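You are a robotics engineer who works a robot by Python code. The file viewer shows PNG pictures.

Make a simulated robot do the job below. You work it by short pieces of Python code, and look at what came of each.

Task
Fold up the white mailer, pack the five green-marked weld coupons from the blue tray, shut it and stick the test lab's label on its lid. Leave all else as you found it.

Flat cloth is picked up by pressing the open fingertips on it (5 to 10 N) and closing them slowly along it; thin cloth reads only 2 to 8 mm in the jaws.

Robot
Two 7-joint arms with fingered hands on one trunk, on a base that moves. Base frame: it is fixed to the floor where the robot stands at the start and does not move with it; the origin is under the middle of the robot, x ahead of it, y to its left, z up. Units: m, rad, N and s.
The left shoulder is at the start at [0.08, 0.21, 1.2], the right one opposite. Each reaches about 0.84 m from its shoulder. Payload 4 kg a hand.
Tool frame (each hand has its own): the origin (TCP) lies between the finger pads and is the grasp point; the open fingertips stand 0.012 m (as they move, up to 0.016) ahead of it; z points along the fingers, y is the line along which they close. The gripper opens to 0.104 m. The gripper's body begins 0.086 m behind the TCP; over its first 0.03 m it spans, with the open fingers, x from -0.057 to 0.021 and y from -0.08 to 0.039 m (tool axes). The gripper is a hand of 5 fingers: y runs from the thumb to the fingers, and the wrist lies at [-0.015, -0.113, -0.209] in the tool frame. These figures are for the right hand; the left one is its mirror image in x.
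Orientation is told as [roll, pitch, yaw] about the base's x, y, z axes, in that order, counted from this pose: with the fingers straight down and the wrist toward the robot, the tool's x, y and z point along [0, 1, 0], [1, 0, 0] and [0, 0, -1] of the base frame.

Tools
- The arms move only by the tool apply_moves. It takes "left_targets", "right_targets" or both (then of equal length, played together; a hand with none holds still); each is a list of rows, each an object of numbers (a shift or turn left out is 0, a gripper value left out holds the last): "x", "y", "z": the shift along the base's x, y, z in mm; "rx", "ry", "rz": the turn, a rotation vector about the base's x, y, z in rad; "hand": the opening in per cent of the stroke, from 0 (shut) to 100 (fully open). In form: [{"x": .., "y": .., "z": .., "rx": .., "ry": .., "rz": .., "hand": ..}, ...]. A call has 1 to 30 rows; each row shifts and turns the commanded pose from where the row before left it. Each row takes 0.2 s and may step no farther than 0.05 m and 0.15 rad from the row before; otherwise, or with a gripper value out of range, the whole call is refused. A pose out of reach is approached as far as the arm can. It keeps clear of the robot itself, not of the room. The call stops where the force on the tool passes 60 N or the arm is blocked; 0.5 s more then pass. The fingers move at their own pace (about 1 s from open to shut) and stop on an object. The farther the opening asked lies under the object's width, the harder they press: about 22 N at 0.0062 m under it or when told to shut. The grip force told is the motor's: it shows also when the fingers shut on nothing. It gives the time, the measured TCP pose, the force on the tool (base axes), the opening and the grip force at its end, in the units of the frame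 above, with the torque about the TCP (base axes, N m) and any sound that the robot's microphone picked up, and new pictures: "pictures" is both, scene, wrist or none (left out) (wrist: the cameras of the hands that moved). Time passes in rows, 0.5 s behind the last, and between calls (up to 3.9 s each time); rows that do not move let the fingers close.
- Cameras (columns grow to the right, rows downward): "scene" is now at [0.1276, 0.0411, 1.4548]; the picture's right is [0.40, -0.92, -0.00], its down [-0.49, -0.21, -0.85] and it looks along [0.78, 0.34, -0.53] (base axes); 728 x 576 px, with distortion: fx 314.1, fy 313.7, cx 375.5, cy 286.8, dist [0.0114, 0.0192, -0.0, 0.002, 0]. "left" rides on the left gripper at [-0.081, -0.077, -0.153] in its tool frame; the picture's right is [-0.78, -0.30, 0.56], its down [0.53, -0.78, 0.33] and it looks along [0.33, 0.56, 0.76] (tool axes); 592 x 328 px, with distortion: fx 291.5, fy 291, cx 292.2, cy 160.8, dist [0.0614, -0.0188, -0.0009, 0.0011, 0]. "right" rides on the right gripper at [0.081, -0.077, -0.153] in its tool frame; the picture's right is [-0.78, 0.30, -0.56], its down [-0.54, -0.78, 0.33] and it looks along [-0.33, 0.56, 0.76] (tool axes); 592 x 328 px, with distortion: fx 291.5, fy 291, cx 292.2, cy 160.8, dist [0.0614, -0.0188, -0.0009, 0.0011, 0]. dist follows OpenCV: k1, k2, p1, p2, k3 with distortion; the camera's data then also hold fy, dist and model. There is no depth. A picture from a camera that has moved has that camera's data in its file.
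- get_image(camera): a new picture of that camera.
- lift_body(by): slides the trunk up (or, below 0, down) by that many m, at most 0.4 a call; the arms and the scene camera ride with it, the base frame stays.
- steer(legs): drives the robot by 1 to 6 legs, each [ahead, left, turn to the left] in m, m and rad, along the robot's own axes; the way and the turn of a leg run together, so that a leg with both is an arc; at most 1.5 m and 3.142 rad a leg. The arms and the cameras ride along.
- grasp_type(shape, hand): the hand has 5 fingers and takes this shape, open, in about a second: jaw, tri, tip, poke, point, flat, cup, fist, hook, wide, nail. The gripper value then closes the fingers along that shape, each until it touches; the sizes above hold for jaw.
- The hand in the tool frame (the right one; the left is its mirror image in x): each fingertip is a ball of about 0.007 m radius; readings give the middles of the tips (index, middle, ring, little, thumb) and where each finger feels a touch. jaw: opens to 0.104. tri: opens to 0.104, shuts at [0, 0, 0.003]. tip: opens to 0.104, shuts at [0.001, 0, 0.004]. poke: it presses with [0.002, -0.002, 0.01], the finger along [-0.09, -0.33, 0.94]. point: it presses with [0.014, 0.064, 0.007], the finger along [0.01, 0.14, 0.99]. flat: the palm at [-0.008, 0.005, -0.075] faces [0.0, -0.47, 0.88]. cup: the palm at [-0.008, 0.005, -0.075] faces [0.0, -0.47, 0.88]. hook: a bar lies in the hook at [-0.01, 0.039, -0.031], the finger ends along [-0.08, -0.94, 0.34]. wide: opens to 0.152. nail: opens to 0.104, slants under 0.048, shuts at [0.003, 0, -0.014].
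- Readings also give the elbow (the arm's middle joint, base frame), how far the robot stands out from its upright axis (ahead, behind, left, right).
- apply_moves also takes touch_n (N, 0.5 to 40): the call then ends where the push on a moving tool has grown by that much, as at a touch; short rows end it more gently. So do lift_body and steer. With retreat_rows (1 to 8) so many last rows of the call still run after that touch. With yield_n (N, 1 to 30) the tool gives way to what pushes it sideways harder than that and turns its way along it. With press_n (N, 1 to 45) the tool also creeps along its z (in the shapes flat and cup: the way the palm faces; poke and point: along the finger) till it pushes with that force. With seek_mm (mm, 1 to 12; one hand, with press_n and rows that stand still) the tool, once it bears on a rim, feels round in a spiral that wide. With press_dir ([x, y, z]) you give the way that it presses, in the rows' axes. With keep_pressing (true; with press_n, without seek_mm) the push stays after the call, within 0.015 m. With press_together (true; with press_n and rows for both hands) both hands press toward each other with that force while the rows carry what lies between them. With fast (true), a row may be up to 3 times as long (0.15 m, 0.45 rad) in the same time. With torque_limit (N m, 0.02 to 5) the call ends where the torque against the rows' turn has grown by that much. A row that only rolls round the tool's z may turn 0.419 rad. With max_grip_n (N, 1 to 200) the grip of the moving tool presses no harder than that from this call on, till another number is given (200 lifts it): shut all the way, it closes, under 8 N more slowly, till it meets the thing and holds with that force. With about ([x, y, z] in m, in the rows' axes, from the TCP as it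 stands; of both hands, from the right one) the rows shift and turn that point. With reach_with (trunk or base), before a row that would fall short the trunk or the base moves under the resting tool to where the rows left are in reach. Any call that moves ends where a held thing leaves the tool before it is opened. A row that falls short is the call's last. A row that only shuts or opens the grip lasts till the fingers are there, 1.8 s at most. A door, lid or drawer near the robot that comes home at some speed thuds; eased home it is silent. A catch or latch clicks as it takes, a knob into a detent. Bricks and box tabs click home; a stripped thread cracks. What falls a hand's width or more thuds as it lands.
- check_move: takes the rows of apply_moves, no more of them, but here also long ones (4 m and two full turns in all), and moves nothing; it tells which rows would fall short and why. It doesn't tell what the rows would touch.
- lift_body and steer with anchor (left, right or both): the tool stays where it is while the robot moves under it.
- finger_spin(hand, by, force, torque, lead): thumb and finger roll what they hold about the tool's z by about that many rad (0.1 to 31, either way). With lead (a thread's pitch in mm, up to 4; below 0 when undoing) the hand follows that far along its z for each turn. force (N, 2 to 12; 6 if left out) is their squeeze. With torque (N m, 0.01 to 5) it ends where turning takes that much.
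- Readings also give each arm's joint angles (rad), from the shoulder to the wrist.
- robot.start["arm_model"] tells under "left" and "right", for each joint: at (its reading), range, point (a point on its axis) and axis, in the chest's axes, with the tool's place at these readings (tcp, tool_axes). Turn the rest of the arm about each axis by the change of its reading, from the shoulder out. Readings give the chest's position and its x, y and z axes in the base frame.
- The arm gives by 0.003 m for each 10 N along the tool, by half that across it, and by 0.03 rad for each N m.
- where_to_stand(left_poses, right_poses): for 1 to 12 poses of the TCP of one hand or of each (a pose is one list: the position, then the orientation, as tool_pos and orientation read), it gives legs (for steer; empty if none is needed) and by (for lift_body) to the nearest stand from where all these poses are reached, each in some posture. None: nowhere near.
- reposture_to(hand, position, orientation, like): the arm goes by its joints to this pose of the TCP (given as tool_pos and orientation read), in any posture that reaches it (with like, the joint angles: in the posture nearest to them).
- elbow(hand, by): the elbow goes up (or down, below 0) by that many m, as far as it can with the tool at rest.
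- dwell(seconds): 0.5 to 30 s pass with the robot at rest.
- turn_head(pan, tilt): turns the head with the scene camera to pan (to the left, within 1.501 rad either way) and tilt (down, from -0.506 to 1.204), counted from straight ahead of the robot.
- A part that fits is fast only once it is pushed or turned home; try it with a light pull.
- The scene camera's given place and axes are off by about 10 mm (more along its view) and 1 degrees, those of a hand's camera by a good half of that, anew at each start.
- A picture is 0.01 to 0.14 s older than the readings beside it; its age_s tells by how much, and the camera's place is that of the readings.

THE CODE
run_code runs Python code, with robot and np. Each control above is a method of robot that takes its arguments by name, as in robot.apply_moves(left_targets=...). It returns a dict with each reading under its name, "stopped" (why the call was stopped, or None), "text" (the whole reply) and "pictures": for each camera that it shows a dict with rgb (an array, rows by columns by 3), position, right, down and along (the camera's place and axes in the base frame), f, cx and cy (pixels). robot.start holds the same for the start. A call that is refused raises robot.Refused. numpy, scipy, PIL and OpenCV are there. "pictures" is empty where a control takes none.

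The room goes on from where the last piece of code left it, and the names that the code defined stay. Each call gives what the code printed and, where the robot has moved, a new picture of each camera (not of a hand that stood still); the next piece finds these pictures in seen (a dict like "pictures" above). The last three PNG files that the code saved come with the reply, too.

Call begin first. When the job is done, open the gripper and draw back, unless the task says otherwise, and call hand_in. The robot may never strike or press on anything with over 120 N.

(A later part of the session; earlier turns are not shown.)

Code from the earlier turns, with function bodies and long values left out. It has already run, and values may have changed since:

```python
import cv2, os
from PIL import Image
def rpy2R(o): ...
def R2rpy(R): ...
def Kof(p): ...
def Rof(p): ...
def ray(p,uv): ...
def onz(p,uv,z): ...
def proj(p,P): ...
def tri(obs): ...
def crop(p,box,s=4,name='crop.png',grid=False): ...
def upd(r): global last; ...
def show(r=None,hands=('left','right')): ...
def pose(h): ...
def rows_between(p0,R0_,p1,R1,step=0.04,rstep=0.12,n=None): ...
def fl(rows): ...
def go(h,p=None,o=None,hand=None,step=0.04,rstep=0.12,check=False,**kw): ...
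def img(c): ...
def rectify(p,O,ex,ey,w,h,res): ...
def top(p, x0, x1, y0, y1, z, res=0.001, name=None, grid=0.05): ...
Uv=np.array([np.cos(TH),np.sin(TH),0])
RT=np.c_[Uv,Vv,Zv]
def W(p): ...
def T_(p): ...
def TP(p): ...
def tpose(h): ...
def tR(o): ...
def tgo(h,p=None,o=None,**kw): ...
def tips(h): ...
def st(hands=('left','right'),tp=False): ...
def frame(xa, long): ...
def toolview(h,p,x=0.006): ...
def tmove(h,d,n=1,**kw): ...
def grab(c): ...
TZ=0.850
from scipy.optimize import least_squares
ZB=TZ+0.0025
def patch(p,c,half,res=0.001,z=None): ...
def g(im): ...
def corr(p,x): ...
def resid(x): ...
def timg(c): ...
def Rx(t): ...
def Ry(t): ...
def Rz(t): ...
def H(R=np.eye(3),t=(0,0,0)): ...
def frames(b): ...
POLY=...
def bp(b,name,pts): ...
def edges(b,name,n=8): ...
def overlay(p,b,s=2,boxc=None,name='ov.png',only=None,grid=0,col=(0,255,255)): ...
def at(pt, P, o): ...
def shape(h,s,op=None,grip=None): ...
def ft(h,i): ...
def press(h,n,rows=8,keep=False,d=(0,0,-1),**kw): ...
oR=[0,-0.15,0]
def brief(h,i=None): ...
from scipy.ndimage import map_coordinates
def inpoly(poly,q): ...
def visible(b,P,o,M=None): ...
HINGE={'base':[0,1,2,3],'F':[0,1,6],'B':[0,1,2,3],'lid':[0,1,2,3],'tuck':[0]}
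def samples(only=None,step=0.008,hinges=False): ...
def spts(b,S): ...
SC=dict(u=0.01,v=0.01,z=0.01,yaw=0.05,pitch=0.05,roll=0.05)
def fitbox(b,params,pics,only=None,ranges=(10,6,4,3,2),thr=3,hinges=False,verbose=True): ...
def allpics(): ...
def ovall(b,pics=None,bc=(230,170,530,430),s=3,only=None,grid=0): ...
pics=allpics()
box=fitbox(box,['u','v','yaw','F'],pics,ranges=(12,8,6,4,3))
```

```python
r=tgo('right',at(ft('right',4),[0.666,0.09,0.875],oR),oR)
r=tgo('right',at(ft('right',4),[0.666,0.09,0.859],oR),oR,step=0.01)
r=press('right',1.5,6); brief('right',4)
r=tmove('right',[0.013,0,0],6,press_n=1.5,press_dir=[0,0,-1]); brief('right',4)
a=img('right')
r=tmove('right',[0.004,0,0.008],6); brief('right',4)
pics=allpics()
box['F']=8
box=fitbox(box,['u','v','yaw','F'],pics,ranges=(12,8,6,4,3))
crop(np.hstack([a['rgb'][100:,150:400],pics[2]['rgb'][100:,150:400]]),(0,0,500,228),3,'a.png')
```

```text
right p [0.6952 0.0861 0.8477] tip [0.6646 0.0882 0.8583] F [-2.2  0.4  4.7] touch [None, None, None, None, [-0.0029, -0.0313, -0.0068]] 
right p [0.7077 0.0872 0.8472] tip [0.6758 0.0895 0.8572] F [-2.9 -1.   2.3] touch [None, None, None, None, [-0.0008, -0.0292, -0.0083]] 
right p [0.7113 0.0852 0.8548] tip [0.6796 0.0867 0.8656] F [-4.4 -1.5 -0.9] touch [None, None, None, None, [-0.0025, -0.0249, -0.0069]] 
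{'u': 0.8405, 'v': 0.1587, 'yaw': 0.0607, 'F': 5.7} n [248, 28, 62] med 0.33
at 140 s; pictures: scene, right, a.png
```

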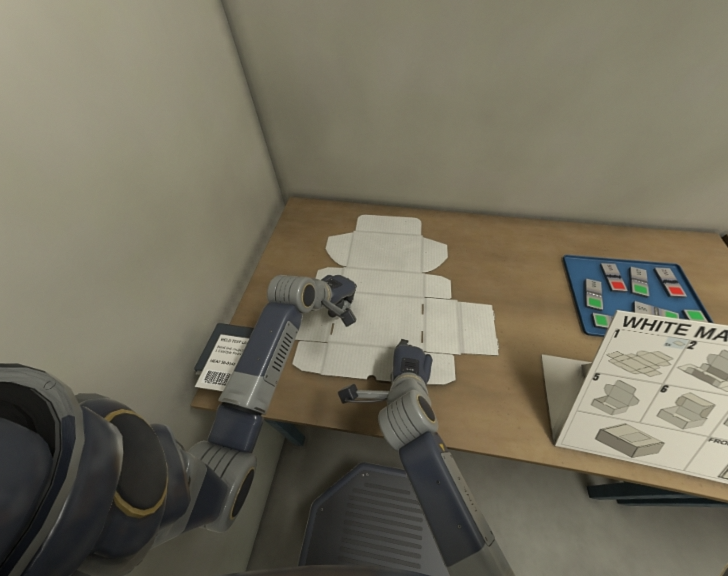

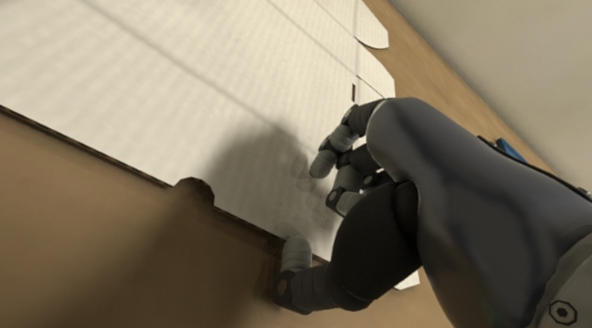

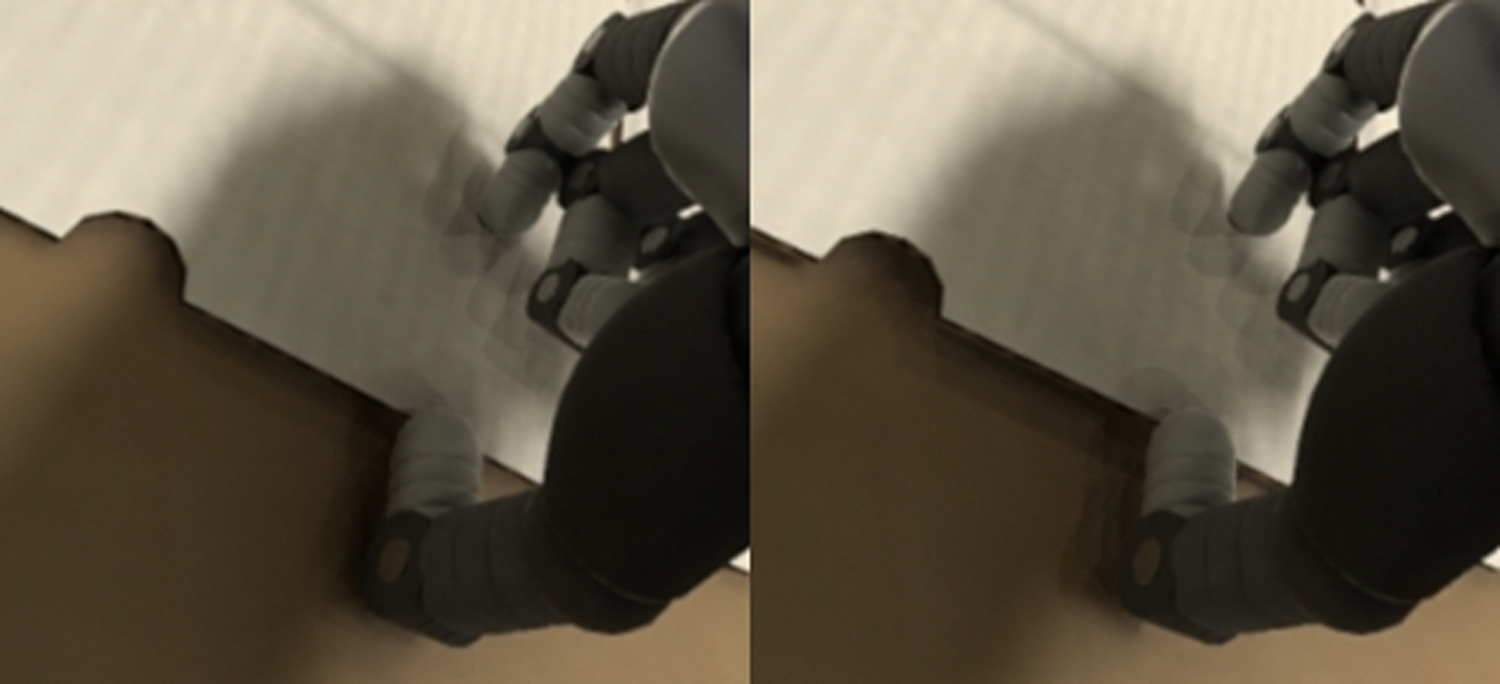

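```python
def tpath(h,pts,oris=None,hand=None,step=0.04,rstep=0.12,check=False,**kw):
    p0,Ra=tpose(h); rows=[]
    for i,p in enumerate(pts):
        R=Ra if oris is None else tR(oris[i] if (np.ndim(oris)>1 and not (np.shape(oris)==(3,3) and len(pts)!=3)) else oris)
        rr=rows_between(W(p0),RT@Ra,W(p),RT@R,step,rstep); rows+=rr; p0=np.array(p,float);Ra=R
    if hand is not None: rows[0]['hand']=hand
    rows=fl(rows)
    if check: return robot.check_move(**{h+'_targets':rows[:30]})['text']
    while rows:
        r=upd(robot.apply_moves(**{h+'_targets':rows[:30]},**kw)); rows=rows[30:]
        if r['stopped']: print('STOPPED',r['stopped']); break
    return r
p0=tpose('right')[0]
angs=np.radians(np.linspace(5.7,26,11))
pts=[p0+np.array([0.082*(np.cos(angs[0])-np.cos(a))+0.002*i/10,0,0.082*(np.sin(a)-np.sin(angs[0]))]) for i,a in enumerate(angs)][1:]
r=tpath('right',pts); brief('right',4)
pics=allpics(); box['F']=22
box=fitbox(box,['u','v','yaw','F'],pics,ranges=(14,8,6,4,3))
ovall(box,pics)
```

```text
right p [0.723  0.0861 0.8841] tip [0.6913 0.0876 0.8948] F [ 0.2  0.3 -0.4] touch None 
{'u': 0.8413, 'v': 0.1588, 'yaw': 0.0624, 'F': 3.5} n [245, 28, 63] med 0.34
at 143 s; pictures: scene, right, ov.png
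```

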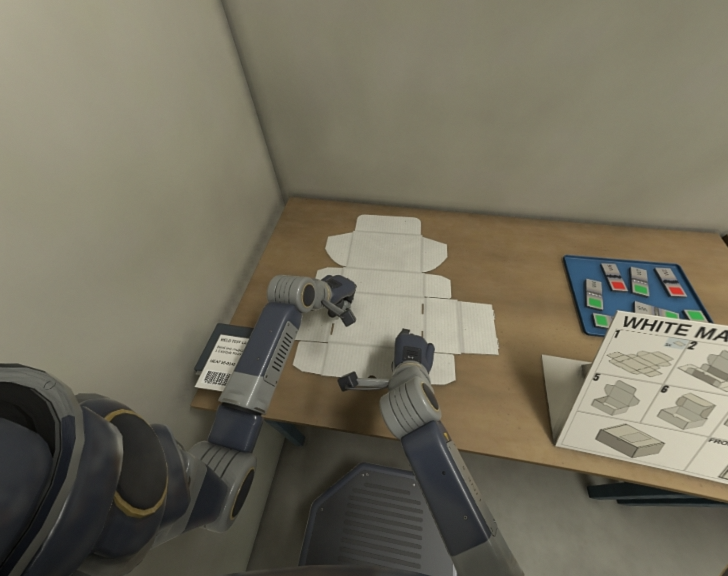

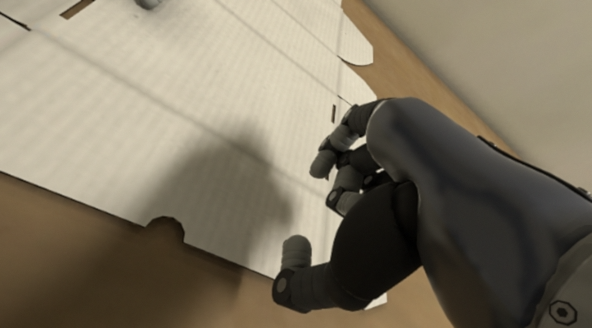

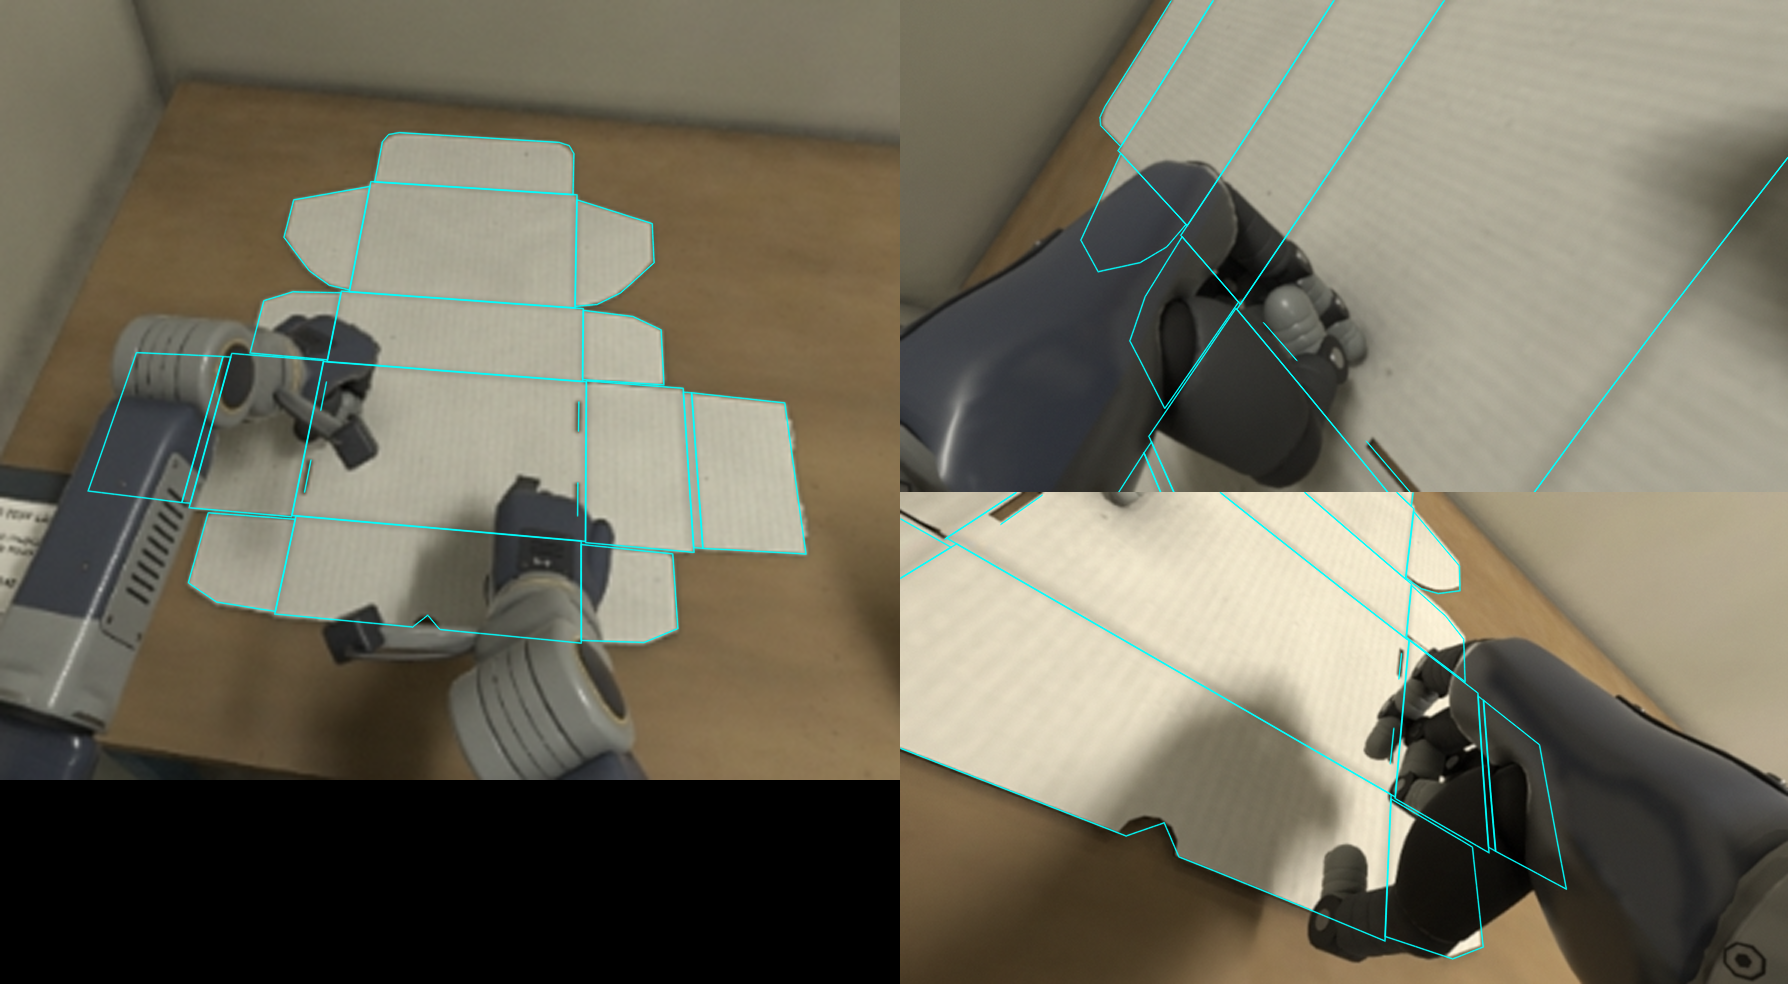

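```python
r=press('left',24,8,keep=True); brief('left',0)
oR=[0,-0.15,0.25]
def edgeF(v):
    b=(v-box['v'])/np.cos(box['yaw'])+0.157*np.tan(box['yaw']); return bp(box,'F',(-0.082,b))
E=edgeF(0.115); print(E)
r=tgo('right',at(ft('right',4),[E[0]-0.02,0.115,0.885],oR),oR)
r=tgo('right',at(ft('right',4),[E[0]-0.012,0.115,0.8585],oR),oR,step=0.01); brief('right',4)
r=press('right',4,12,d=(1,0,0)); brief('right',4)
a=img('right')
r=tmove('right',[0.002,0,0.012],8,press_n=4,press_dir=[float(x) for x in Uv]); brief('right',4)
pics=allpics(); box['F']=10
box=fitbox(box,['u','v','yaw','F'],pics,ranges=(14,8,6,4,3))
crop(np.hstack([a['rgb'][100:,150:400],pics[2]['rgb'][100:,150:400]]),(0,0,500,228),3,'a.png')
```

```text
left p [0.8491 0.2429 0.8588] tip [0.8374 0.2434 0.8618] F [ 6.2 -0.3 22.2] touch [[-0.0066, -0.0101, 0.0056], None, None, None, None] 
[0.6869 0.115  0.857 ]
right p [0.7029 0.1213 0.8476] tip [0.6719 0.1146 0.8583] F [-0.   0.2  0.2] touch None 
right p [0.7103 0.122  0.848 ] tip [0.6793 0.1152 0.8588] F [-4.6 -0.8 -0.4] touch [None, None, None, None, [-0.0023, -0.0236, -0.0061]] 
right p [0.7111 0.1221 0.8609] tip [0.6821 0.1159 0.8713] F [ 0.8  0.1 -0.4] touch None 
{'u': 0.8409, 'v': 0.1591, 'yaw': 0.0639, 'F': 0.4} n [251, 28, 56] med 0.25
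at 152 s; pictures: scene, right, a.png
```

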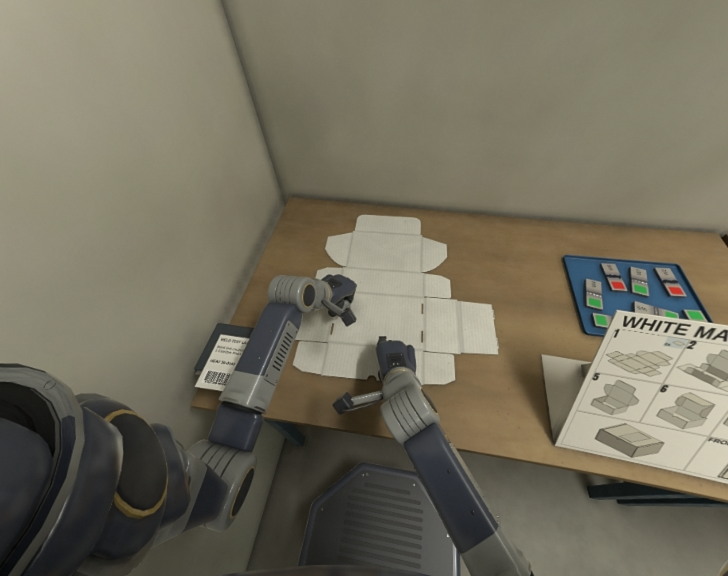

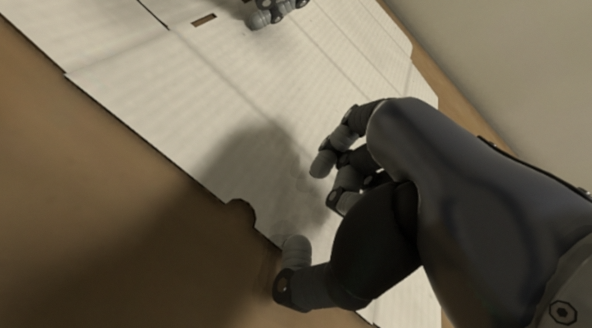

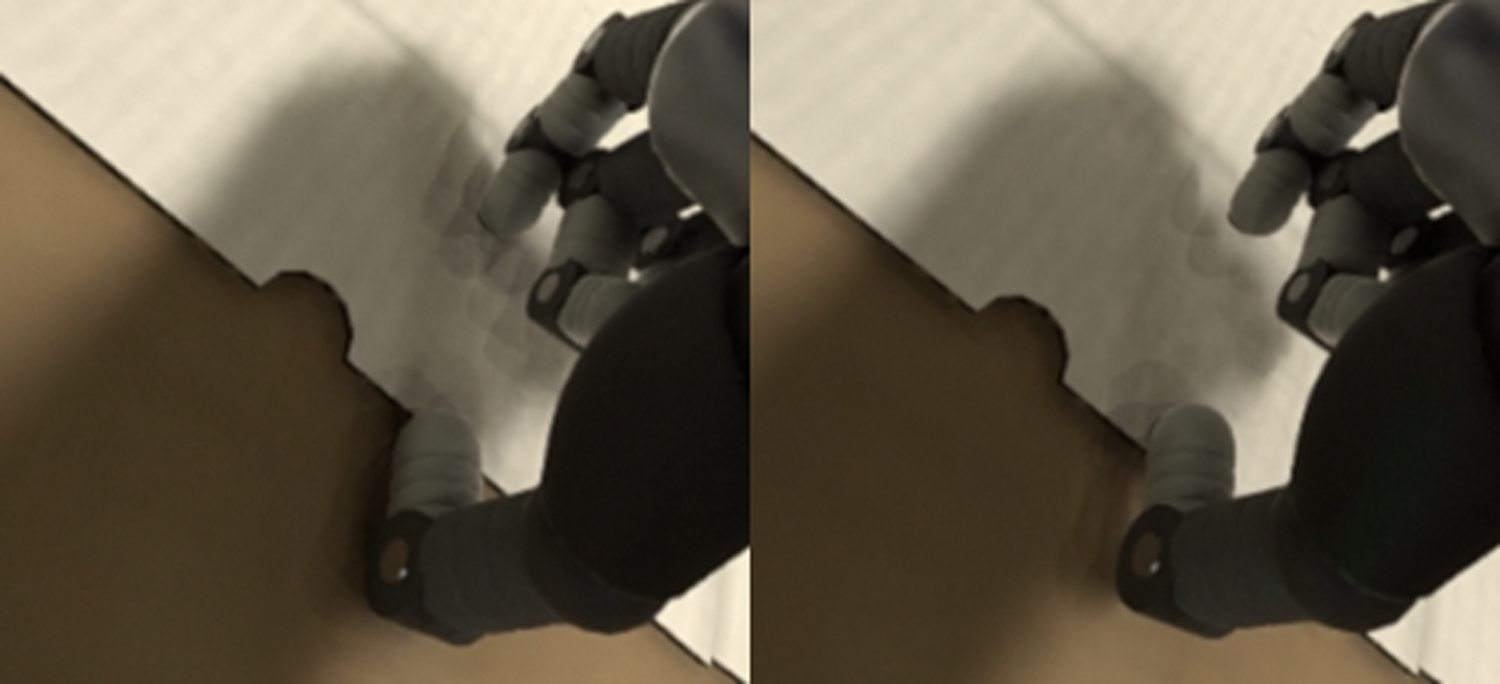

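```python
def tpath2(L,R,oL=None,oR=None,hands=None,step=0.04,rstep=0.12,check=False,**kw):
    # L,R lists of TCP positions (same length); oL,oR lists of orientations or None
    st_={h:list(tpose(h)) for h in ('left','right')}; rows={'left':[],'right':[]}
    for i in range(len(L)):
        seg={}
        for h,P,O in (('left',L,oL),('right',R,oR)):
            p0,Ra=st_[h]; R1=Ra if O is None else tR(O[i]); p1=p0 if P[i] is None else np.array(P[i],float)
            seg[h]=(W(p0),RT@Ra,W(p1),RT@R1); st_[h]=[p1,R1]
        n=max(len(rows_between(*seg[h],step,rstep)) for h in seg)
        for h in seg: rows[h]+=rows_between(*seg[h],n=n)
    if hands:
        for h in hands: rows[h][0]['hand']=hands[h]
    a,b=fl(rows['left']),fl(rows['right'])
    if check: return robot.check_move(left_targets=a[:30],right_targets=b[:30])['text']
    while a:
        r=upd(robot.apply_moves(left_targets=a[:30],right_targets=b[:30],**kw)); a=a[30:];b=b[30:]
        if r['stopped']: print('STOPPED',r['stopped']); break
    return r
r=tmove('right',[-0.01,0,0.08],3)
r=tmove('left',[0,0,0.08],4)
shape('right','poke')
r=tgo('right',[0.80,0.03,0.96],[0,0,0.4])
r=upd(robot.steer(legs=[[-0.08,0,0]])); print(T_([*r['robot x, y, heading'][:2],0]),r['robot x, y, heading'])
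pics=allpics(); box=fitbox(box,['u','v','yaw','F'],pics)
oL=[0,0,-0.4];oR=[0,0,0.4]
gl=(0.0,0.095);gr=(0.0,-0.095)
def fing(h,P,o,i=0): return at(ft(h,i),P,o)
up_=lambda z:np.array([0,0,z])
r=tpath2([fing('left',bp(box,'base',gl)+up_(z),oL) for z in (0.05,0.012)],[fing('right',bp(box,'base',gr)+up_(z),oR) for z in (0.05,0.012)],[oL]*2,[oR]*2,step=0.025)
r=upd(robot.apply_moves(left_targets=[{}]*8,right_targets=[{}]*8,press_n=5,press_dir=[0,0,-1]))
brief('left',0);brief('right',0)
```

```text
err right [-0.0027 -0.001  -0.004 ]
[0.2618 0.0798 0.    ] [0.2709, 0.039, -0.156]
{'u': 0.8396, 'v': 0.1593, 'yaw': 0.0643, 'F': 4.6} n [252, 56, 86] med 0.3
left p [0.834  0.2562 0.8643] tip [0.8344 0.2545 0.8616] F [0.3 0.  5.1] touch [[-0.0045, 0.0028, 0.0109], None, None, None, None] 
right p [0.8493 0.0621 0.8624] tip [0.8477 0.0632 0.8598] F [ 0.3 -0.1  4.1] touch [[0.0049, 0.0037, 0.01], None, None, None, None]
at 164 s; pictures: scene, right, left
```

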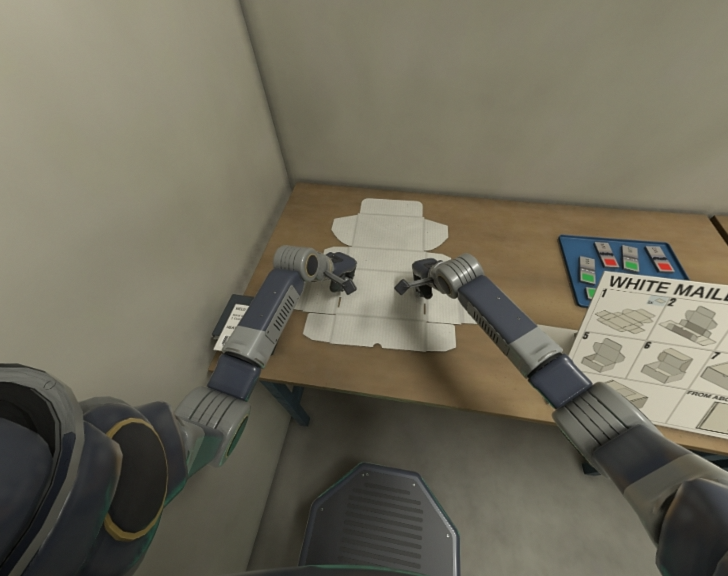

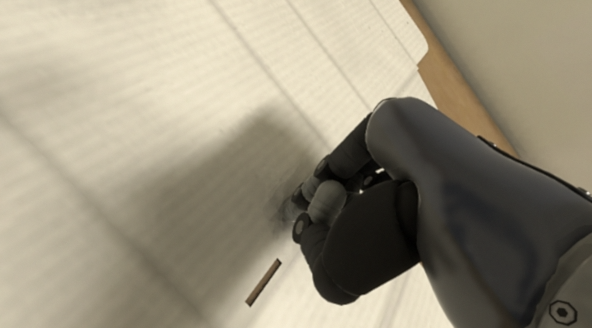

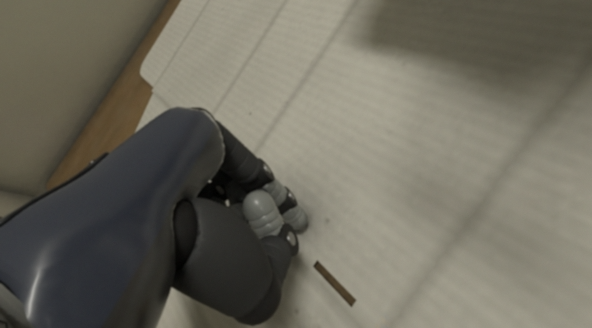

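```python
def slide(b1,n=12,press_n=5):
    M0=frames(box)['base']; L=[];R=[]
    pl=np.linalg.inv(M0)@np.r_[tips('left')[0],1]; pr=np.linalg.inv(M0)@np.r_[tips('right')[0],1]
    dl=tpose('left')[0]-tips('left')[0]; dr=tpose('right')[0]-tips('right')[0]
    for t in np.linspace(0,1,n+1)[1:]:
        b=dict(box); b.update({k:box[k]*(1-t)+v*t for k,v in b1.items()}); M=frames(b)['base']
        L.append((M@pl)[:3]+dl);R.append((M@pr)[:3]+dr)
    r=tpath2(L,R,press_n=press_n,press_dir=[0,0,-1]); box.update(b1); return r
r=slide(dict(u=0.84,v=0.125,yaw=0.0),8)
brief('left',0);brief('right',0)
pics=allpics(); box=fitbox(box,['u','v','yaw','F'],pics,ranges=(14,8,6,4,3))
ovall(box,pics,(220,160,520,420))
```

```text
left p [0.8394 0.2218 0.8626] tip [0.8333 0.2219 0.8626] F [-1.1  2.2  5. ] touch [[-0.0056, -0.0049, 0.0088], None, None, None, None] 
right p [0.8422 0.0295 0.8646] tip [0.8413 0.0313 0.8614] F [-0.1  1.4  3.6] touch [[0.0048, 0.0041, 0.0114], None, None, None, None] 
{'u': 0.8404, 'v': 0.1593, 'yaw': 0.0637, 'F': 1.2} n [248, 30, 29] med 0.26
at 167 s; pictures: scene, right, left, ov.png
```

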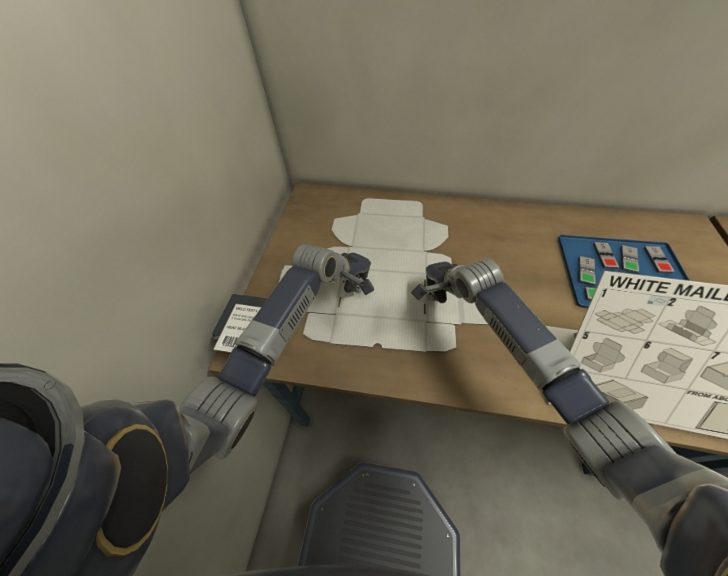

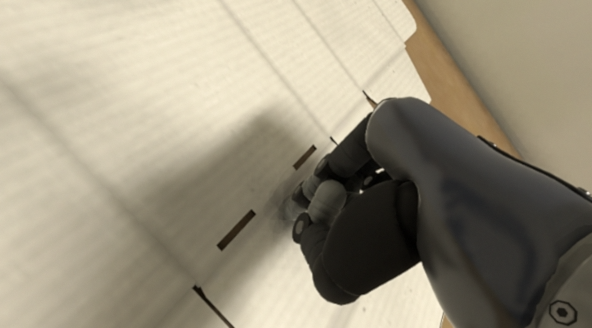

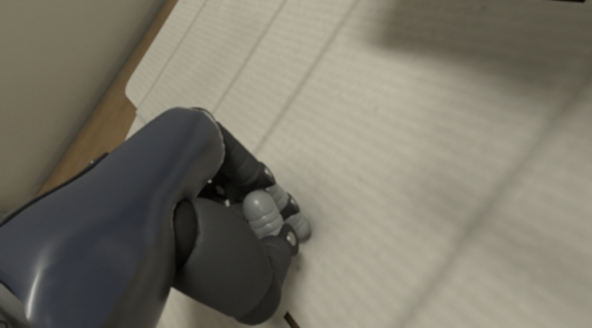

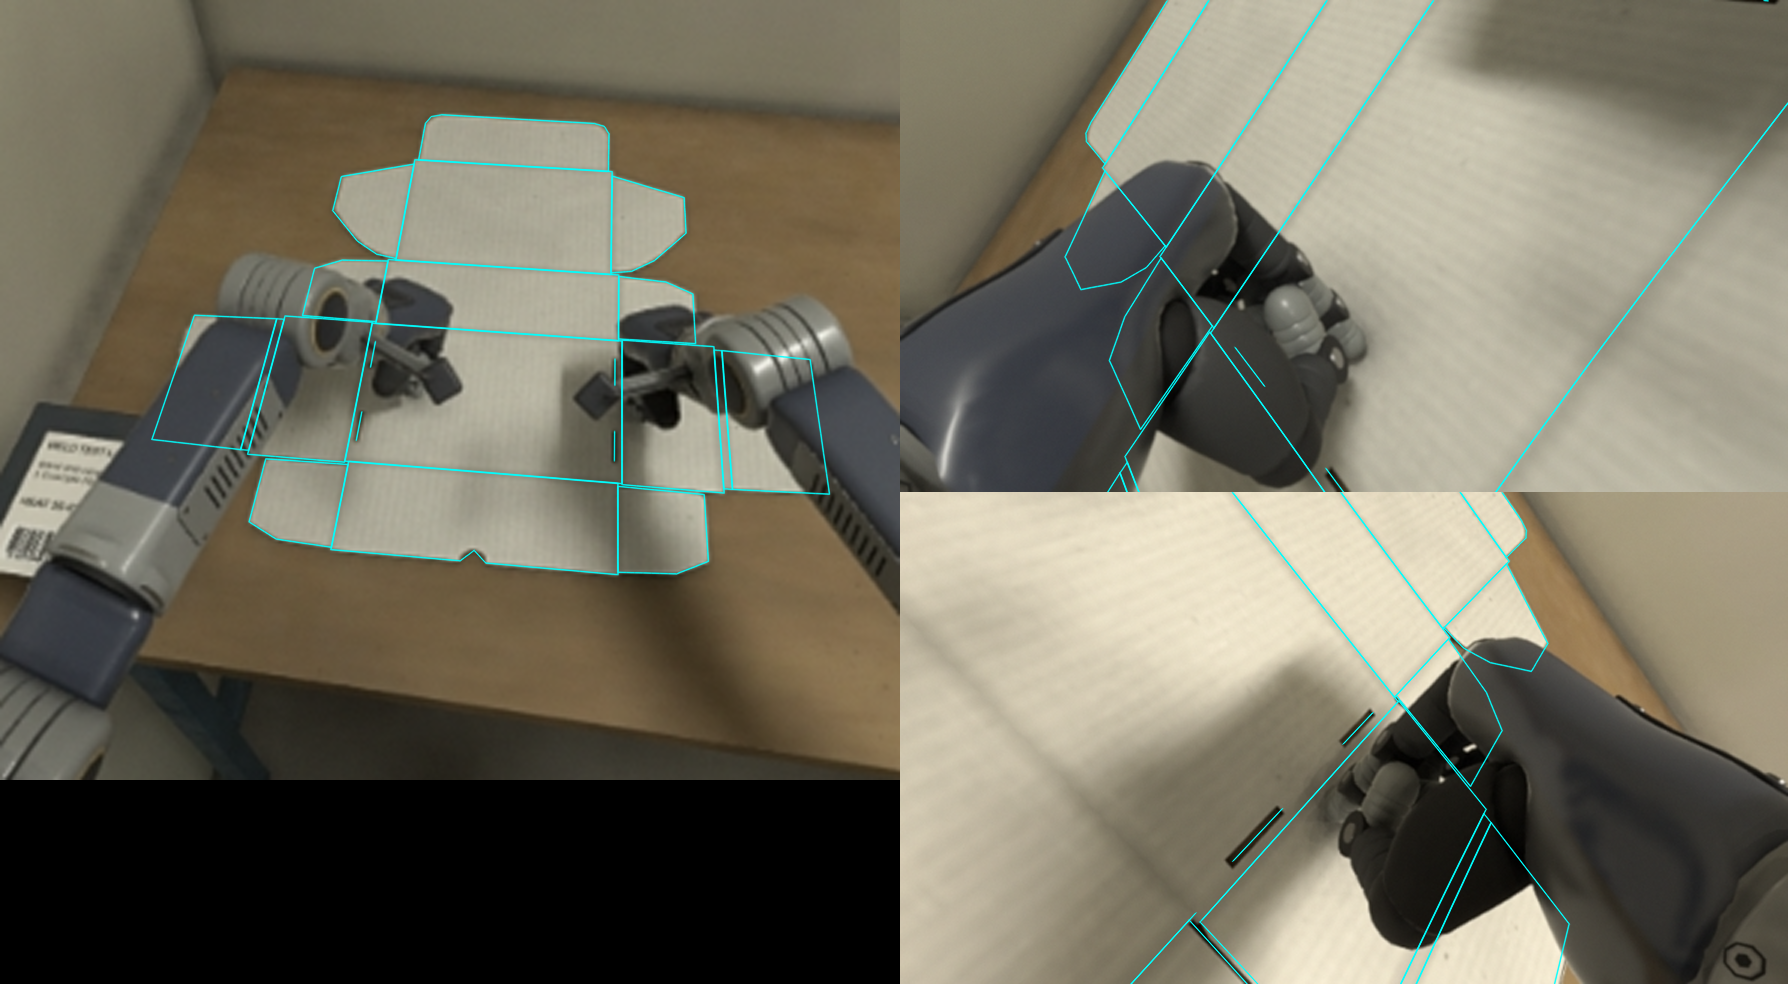

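```python
r=tpath2([[0.82,0.23,0.92],[0.72,0.30,1.02]],[[0.84,0.03,0.92],[0.84,0.05,0.95]],[oL,[0,0,0]],[oR,[0,0,0.3]])
shape('right','jaw',100)
oR=[0,0,0.3]
c=bp(box,'base',(0,0))
r=tgo('right',c+[0,0,0.06],oR); r=tgo('right',c+[0,0,0.015],oR,step=0.02)
r=press('right',8,10); st(('right',),True)
def slide1(h,b1,n=10,press_n=8):
    M0=frames(box)['base']; p,R=tpose(h); G=np.linalg.inv(M0)@H(R,p); P=[];O=[]
    for t in np.linspace(0,1,n+1)[1:]:
        b=dict(box); b.update({k:box[k]*(1-t)+v*t for k,v in b1.items()}); M=frames(b)['base']@G
        P.append(M[:3,3]);O.append(M[:3,:3])
    r=tpath(h,P,O,press_n=press_n,press_dir=[0,0,-1]); box.update(b1); return r
r=slide1('right',dict(u=0.84,v=0.125,yaw=0.0),8); brief('right',0)
pics=allpics(); box=fitbox(box,['u','v','yaw','F'],pics,ranges=(14,8,6,4,3))
```

```text
t 174.1 stopped None
right jaw p [0.8419 0.1568 0.863 ] o [-0.    -0.025  0.303] F [-2.2 -1.3  8.5] w 0.1013 g 0.1 q [-0.124, 0.754, -0.955, 0.916, 0.18, -0.885, 0.705] elb [ 0.54  -0.128  1.096]
[[0.896  0.1797 0.8615]
 [0.9021 0.164  0.8609]
 [0.9076 0.1476 0.8641]
 [0.909  0.1322 0.8841]
 [0.7853 0.1385 0.8589]]
   left_mean force : [0.05, -0.14, 0.08]
   right_mean force : [-1.44, -0.43, 5.59]
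   right_touch : [None, [-0.0088, 0.0615, 0.0114], None, None, [0.0, -0.0605, 0.0093]]
   right joints allow a turn about the tool's z of : [1.047, -1.222]
right p [0.8418 0.1267 0.8633] tip [0.897  0.1468 0.8616] F [1.5 2.5 8.6] touch [None, [-0.0098, 0.063, 0.0119], None, None, [-0.0005, -0.0588, 0.0078]] 
{'u': 0.8396, 'v': 0.1593, 'yaw': 0.0627, 'F': 2.3} n [259, 111, 24] med 0.26
at 176 s; pictures: scene, right, left
```

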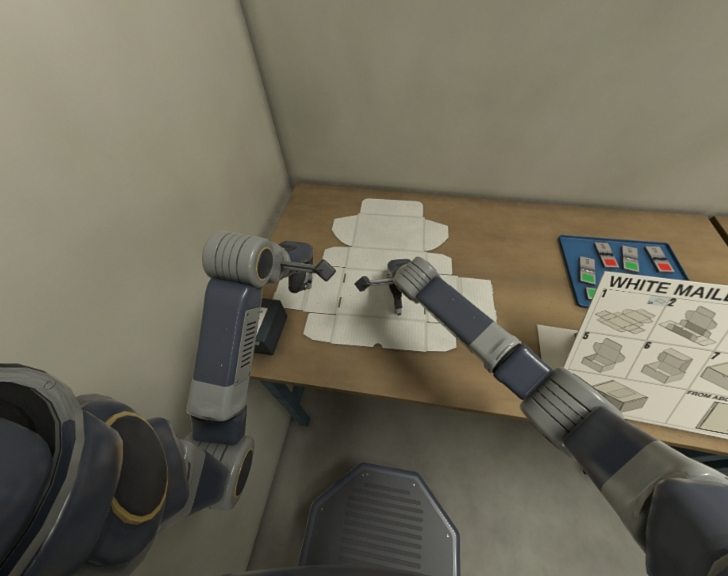

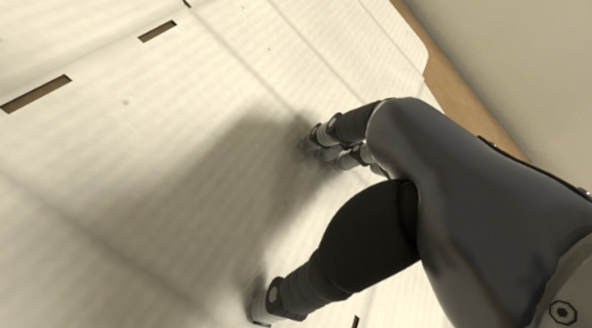

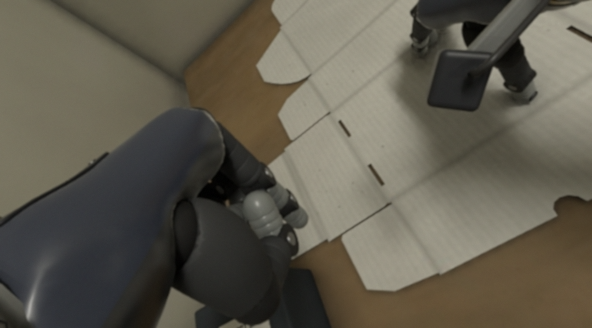

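```python
r=tmove('right',[0,0,0.06],3)
r=tgo('left',[0.70,0.33,1.06],[0,0,0])
shape('right','flat')
oR=[0,-0.15,0.3]
P=bp(box,'base',(0.04,0.0))
r=tgo('right',fing('right',P+up_(0.05),oR,1),oR); r=tgo('right',fing('right',P+up_(0.012),oR,1),oR,step=0.02)
r=press('right',6,10); st(('right',),True)
r=tmove('right',[0,-0.03,0],8,press_n=6,press_dir=[0,0,-1]); brief('right',1)
pics=allpics(); box=fitbox(box,['u','v','yaw'],pics[:1],ranges=(14,14,8,6,4,3));box=fitbox(box,['u','v','yaw'],pics)
```

```text
t 185.7 stopped None
right flat p [0.7802 0.1425 0.8189] o [-0.002 -0.168  0.304] F [ 0.1 -0.6  4.7] w 0.0 g 0.0 q [0.033, 0.436, -1.035, 1.138, -0.239, -0.761, 0.895] elb [ 0.461 -0.153  1.044]
[[0.8641 0.1812 0.8589]
 [0.8809 0.1637 0.8585]
 [0.878  0.139  0.8597]
 [0.8624 0.1104 0.8672]
 [0.8132 0.1948 0.8744]]
   left_mean force : [0.0, -0.05, 0.07]
   right_mean force : [-0.88, -0.22, 2.43]
   right_touch : [[0.012, 0.0965, -0.0173], [-0.0099, 0.107, -0.0161], None, None, None]
   right joints allow a turn about the tool's z of : [1.571, -1.92]
right p [0.7796 0.1163 0.8184] tip [0.8795 0.1372 0.8566] F [-0.5  1.4  6.4] touch [None, [-0.011, 0.1068, -0.0155], None, None, None] 
{'u': 0.8405, 'v': 0.1534, 'yaw': 0.0675} n [260] med 0.25
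{'u': 0.84, 'v': 0.1538, 'yaw': 0.0693} n [260, 123, 42] med 0.29
at 188 s; pictures: scene, right, left
```

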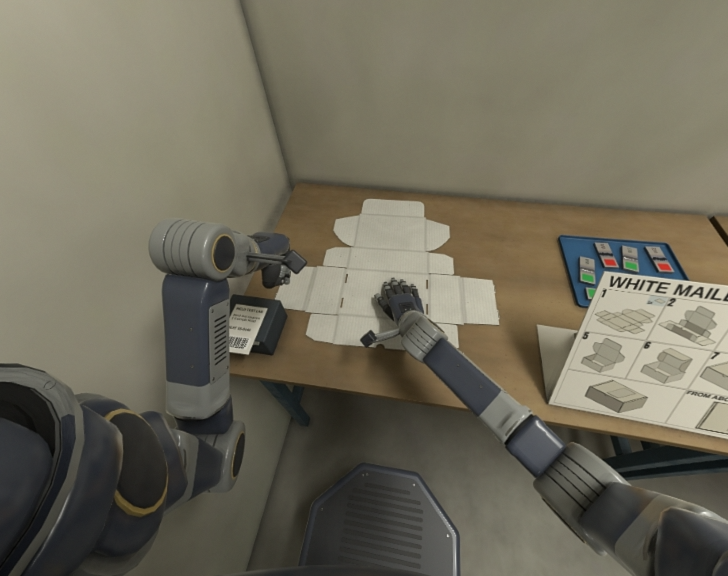

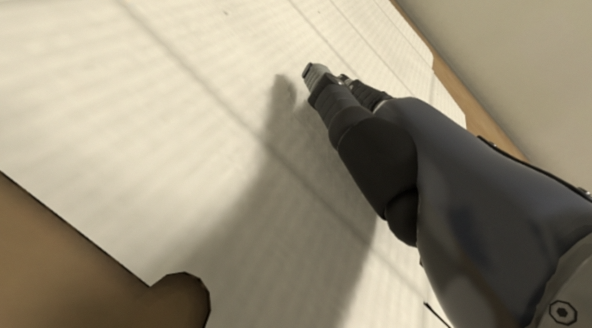

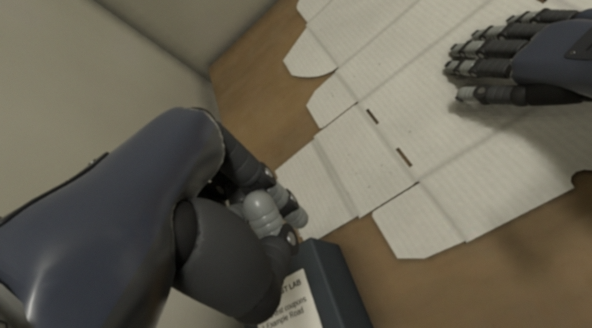

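```python
r=tmove('right',[0,0,0.08],3)
shape('right','poke')
oL=[0,-0.33,0];oR=[0,-0.33,0]
def tb(a,b,z): 
    p=bp(box,'base',(a,b)); p[2]=TZ+z; return p
r=tpath2([fing('left',tb(0.088,0.195,z),oL) for z in (0.10,0.03,0.012)],[fing('right',tb(0.088,-0.195,z),oR) for z in (0.10,0.03,0.012)],[oL]*3,[oR]*3,step=0.03)
for h in ('left','right'):
    M=np.linalg.inv(frames(box)['base']); print(h,(M@np.r_[tips(h)[0],1])[:3])
r=upd(robot.apply_moves(left_targets=[{}]*8,right_targets=[{}]*8,press_n=1.5,press_dir=[0,0,-1]))
brief('left',0);brief('right',0); st()
```

```text
left [0.0883 0.1944 0.0077]
right [ 0.0847 -0.1925  0.0105]
left p [0.9118 0.3576 0.8588] tip [0.9144 0.3566 0.8562] F [-0.5 -0.2  2.6] touch [[-0.0047, 0.0027, 0.0107], None, None, None, None] 
right p [ 0.9364 -0.0353  0.8596] tip [ 0.9372 -0.033   0.8569] F [-0.4 -0.7  0.2] touch None 
t 194.8 stopped None
left poke p [0.9118 0.3576 0.8588] o [-0.006 -0.328 -0.001] F [-0.5 -0.2  2.6] w 0.0 g 0.0 q [0.557, 0.45, -0.572, 1.047, 0.368, -0.466, -0.148] elb [0.434 0.361 1.044]
right poke p [ 0.9364 -0.0353  0.8596] o [ 0.001 -0.331  0.002] F [-0.4 -0.7  0.2] w 0.0 g 0.0 q [0.225, 0.588, -0.827, 0.932, -0.267, -0.548, 0.864] elb [ 0.49  -0.179  1.064]
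   left_mean force : [-0.1, -0.35, 0.38]
   left_touch : [[-0.0047, 0.0027, 0.0107], None, None, None, None]
   right_mean force : [0.13, 0.05, -0.2]
   left joints allow a turn about the tool's z of : [1.396, -2.094]
   right joints allow a turn about the tool's z of : [1.396, -0.349]
at 195 s; pictures: scene, right, left
```

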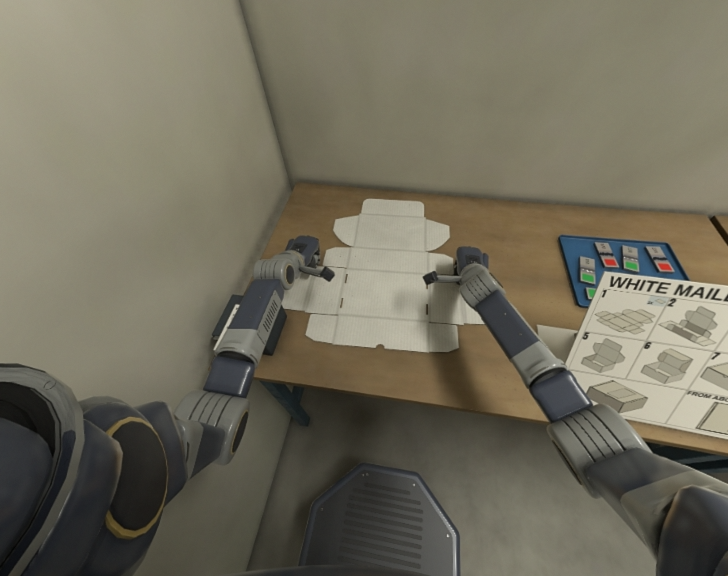

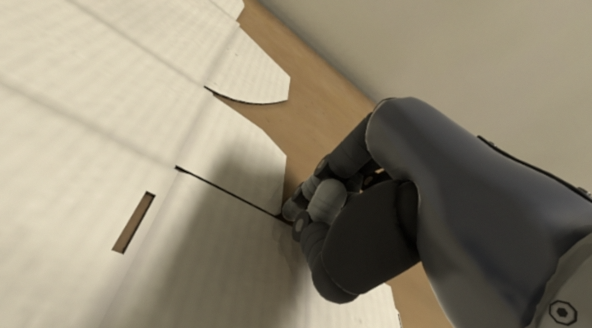

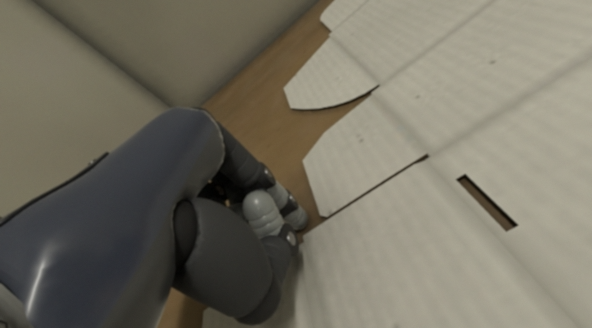

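```python
r=slide(dict(u=0.832,v=0.148,yaw=0.0),8,press_n=1.5)
r=slide(dict(u=0.830,v=0.078,yaw=0.0),14,press_n=1.5)
brief('left',0);brief('right',0)
pics=allpics(); box=fitbox(box,['u','v','yaw'],pics[:1],ranges=(14,14,8,6,4,3));box=fitbox(box,['u','v','yaw'],pics)
top(pics[0],0.52,1.3,-0.3,0.55,ZB,0.001,'a.png');
```

```text
left p [0.9159 0.2765 0.8591] tip [0.9188 0.2744 0.8573] F [-0.4 -0.2  1.5] touch [[-0.0056, 0.004, 0.0107], None, None, None, None] 
right p [ 0.9126 -0.1161  0.8589] tip [ 0.915  -0.114   0.8566] F [-0.1  0.9  3.7] touch [[0.0037, 0.0029, 0.0106], None, None, None, None] 
{'u': 0.8255, 'v': 0.0891, 'yaw': -0.0156} n [246] med 0.27
{'u': 0.8265, 'v': 0.0892, 'yaw': -0.0186} n [243, 58, 58] med 0.27
at 200 s; pictures: scene, right, left, a.png
```

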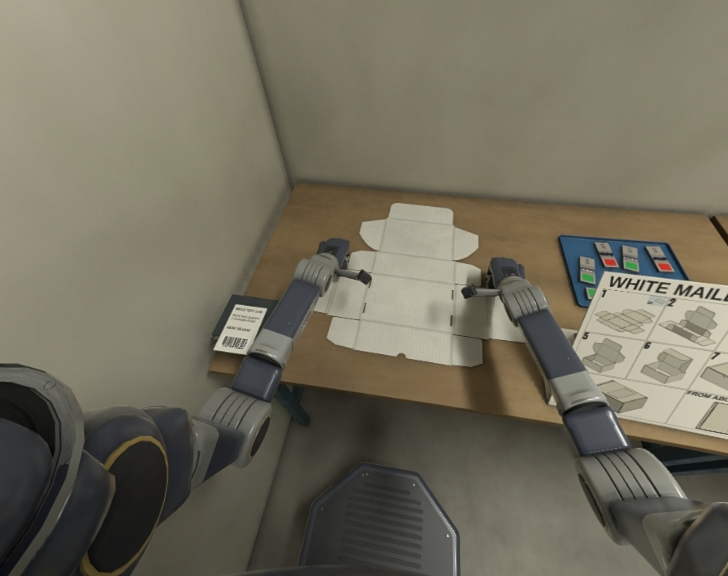

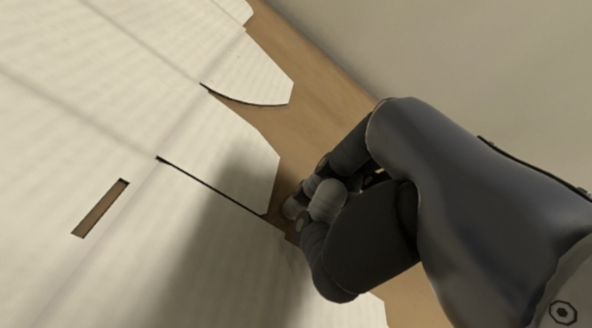

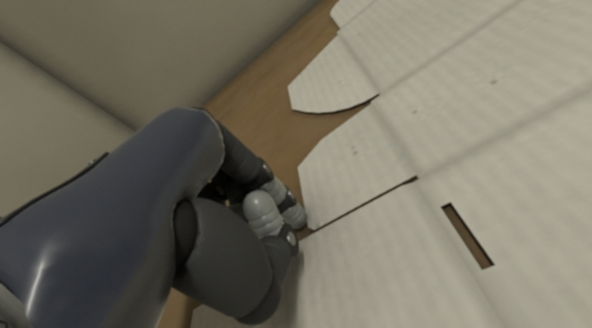

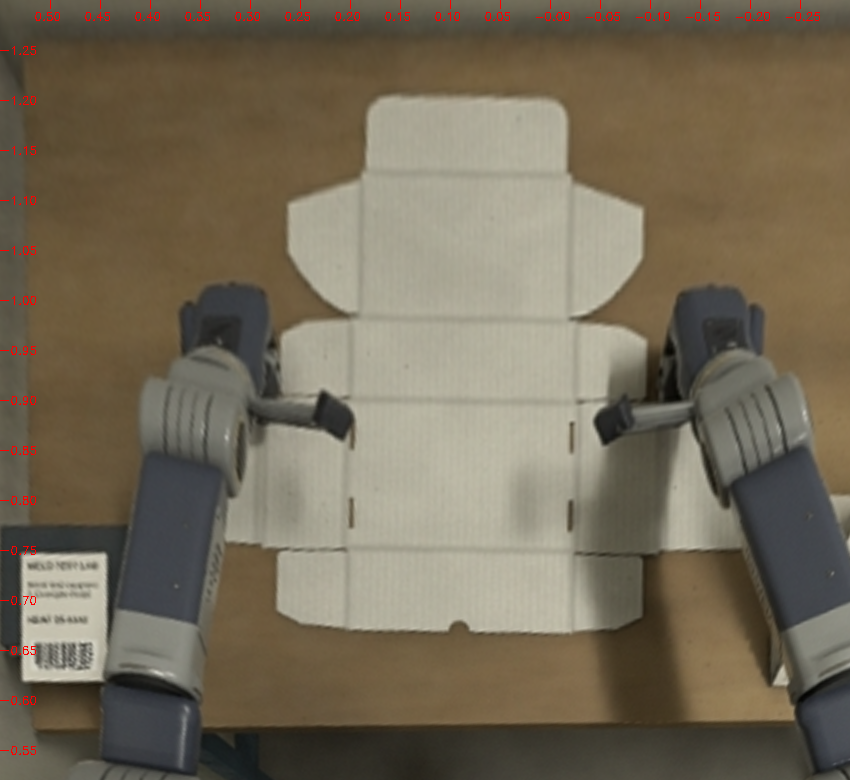

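```python
def pullto(u,v,n):
    L=[];R=[]
    tl,tr=tips('left')[0],tips('right')[0]; dl=tpose('left')[0]-tl; dr=tpose('right')[0]-tr
    gl=np.array([u+0.083,v+0.1885,tl[2]]);gr=np.array([u+0.083,v-0.1895,tr[2]])
    for t in np.linspace(0,1,n+1)[1:]:
        L.append(tl+(gl-tl)*t+dl);R.append(tr+(gr-tr)*t+dr)
    r=tpath2(L,R,press_n=1.5,press_dir=[0,0,-1]); box.update(u=u,v=v,yaw=0)
pullto(0.822,0.080,4); pullto(0.785,0.080,8)
brief('left',0);brief('right',0)
pics=allpics(); box=fitbox(box,['u','v','yaw'],pics)
if abs(box['v']-0.081)<0.006 and abs(box['yaw'])<0.04:
    pullto(0.70,0.080,16); brief('left',0);brief('right',0)
    pics=allpics(); box=fitbox(box,['u','v','yaw'],pics)
st()
```

```text
left p [0.8741 0.2707 0.8592] tip [0.8661 0.2672 0.8565] F [1.4 1.3 0.9] touch [[-0.0066, -0.0092, 0.0051], None, None, None, None] 
right p [ 0.8671 -0.11    0.8606] tip [ 0.8648 -0.1073  0.8581] F [-0.1  0.2  1.8] touch [[0.0034, -0.0068, 0.0056], None, None, None, None] 
{'u': 0.7876, 'v': 0.0801, 'yaw': 0.0047} n [246, 58, 58] med 0.26
left p [0.7901 0.273  0.8602] tip [0.7822 0.2695 0.8575] F [ 1.9 -0.5  1.3] touch [[-0.0064, -0.009, 0.0047], None, None, None, None] 
right p [ 0.7843 -0.1128  0.8592] tip [ 0.7855 -0.1115  0.8562] F [ 0.7 -0.2  1.1] touch [[0.0038, 0.0014, 0.0108], None, None, None, None] 
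{'u': 0.7057, 'v': 0.0794, 'yaw': 0.0109} n [237, 58, 49] med 0.27
t 207.3 stopped None
left poke p [0.7901 0.273  0.8602] o [-0.005 -0.328 -0.001] F [ 1.9 -0.5  1.3] w 0.0 g 0.0 q [0.424, -0.037, -0.412, 1.539, 0.014, -0.532, -0.028] elb [0.314 0.284 1.021]
right poke p [ 0.7843 -0.1128  0.8592] o [ 0.004 -0.332  0.002] F [ 0.7 -0.2  1.1] w 0.0 g 0.0 q [0.927, -0.077, -0.866, 1.55, 0.049, -0.525, -0.126] elb [ 0.312 -0.11   1.019]
   left_touch : [[-0.0064, -0.009, 0.0047], None, None, None, None]
   right_touch : [[0.0038, 0.0014, 0.0108], None, None, None, None]
   left joints allow a turn about the tool's z of : [0.0, 0.0]
   right joints allow a turn about the tool's z of : [0.0, -3.84]
at 207 s; pictures: scene, right, left
```

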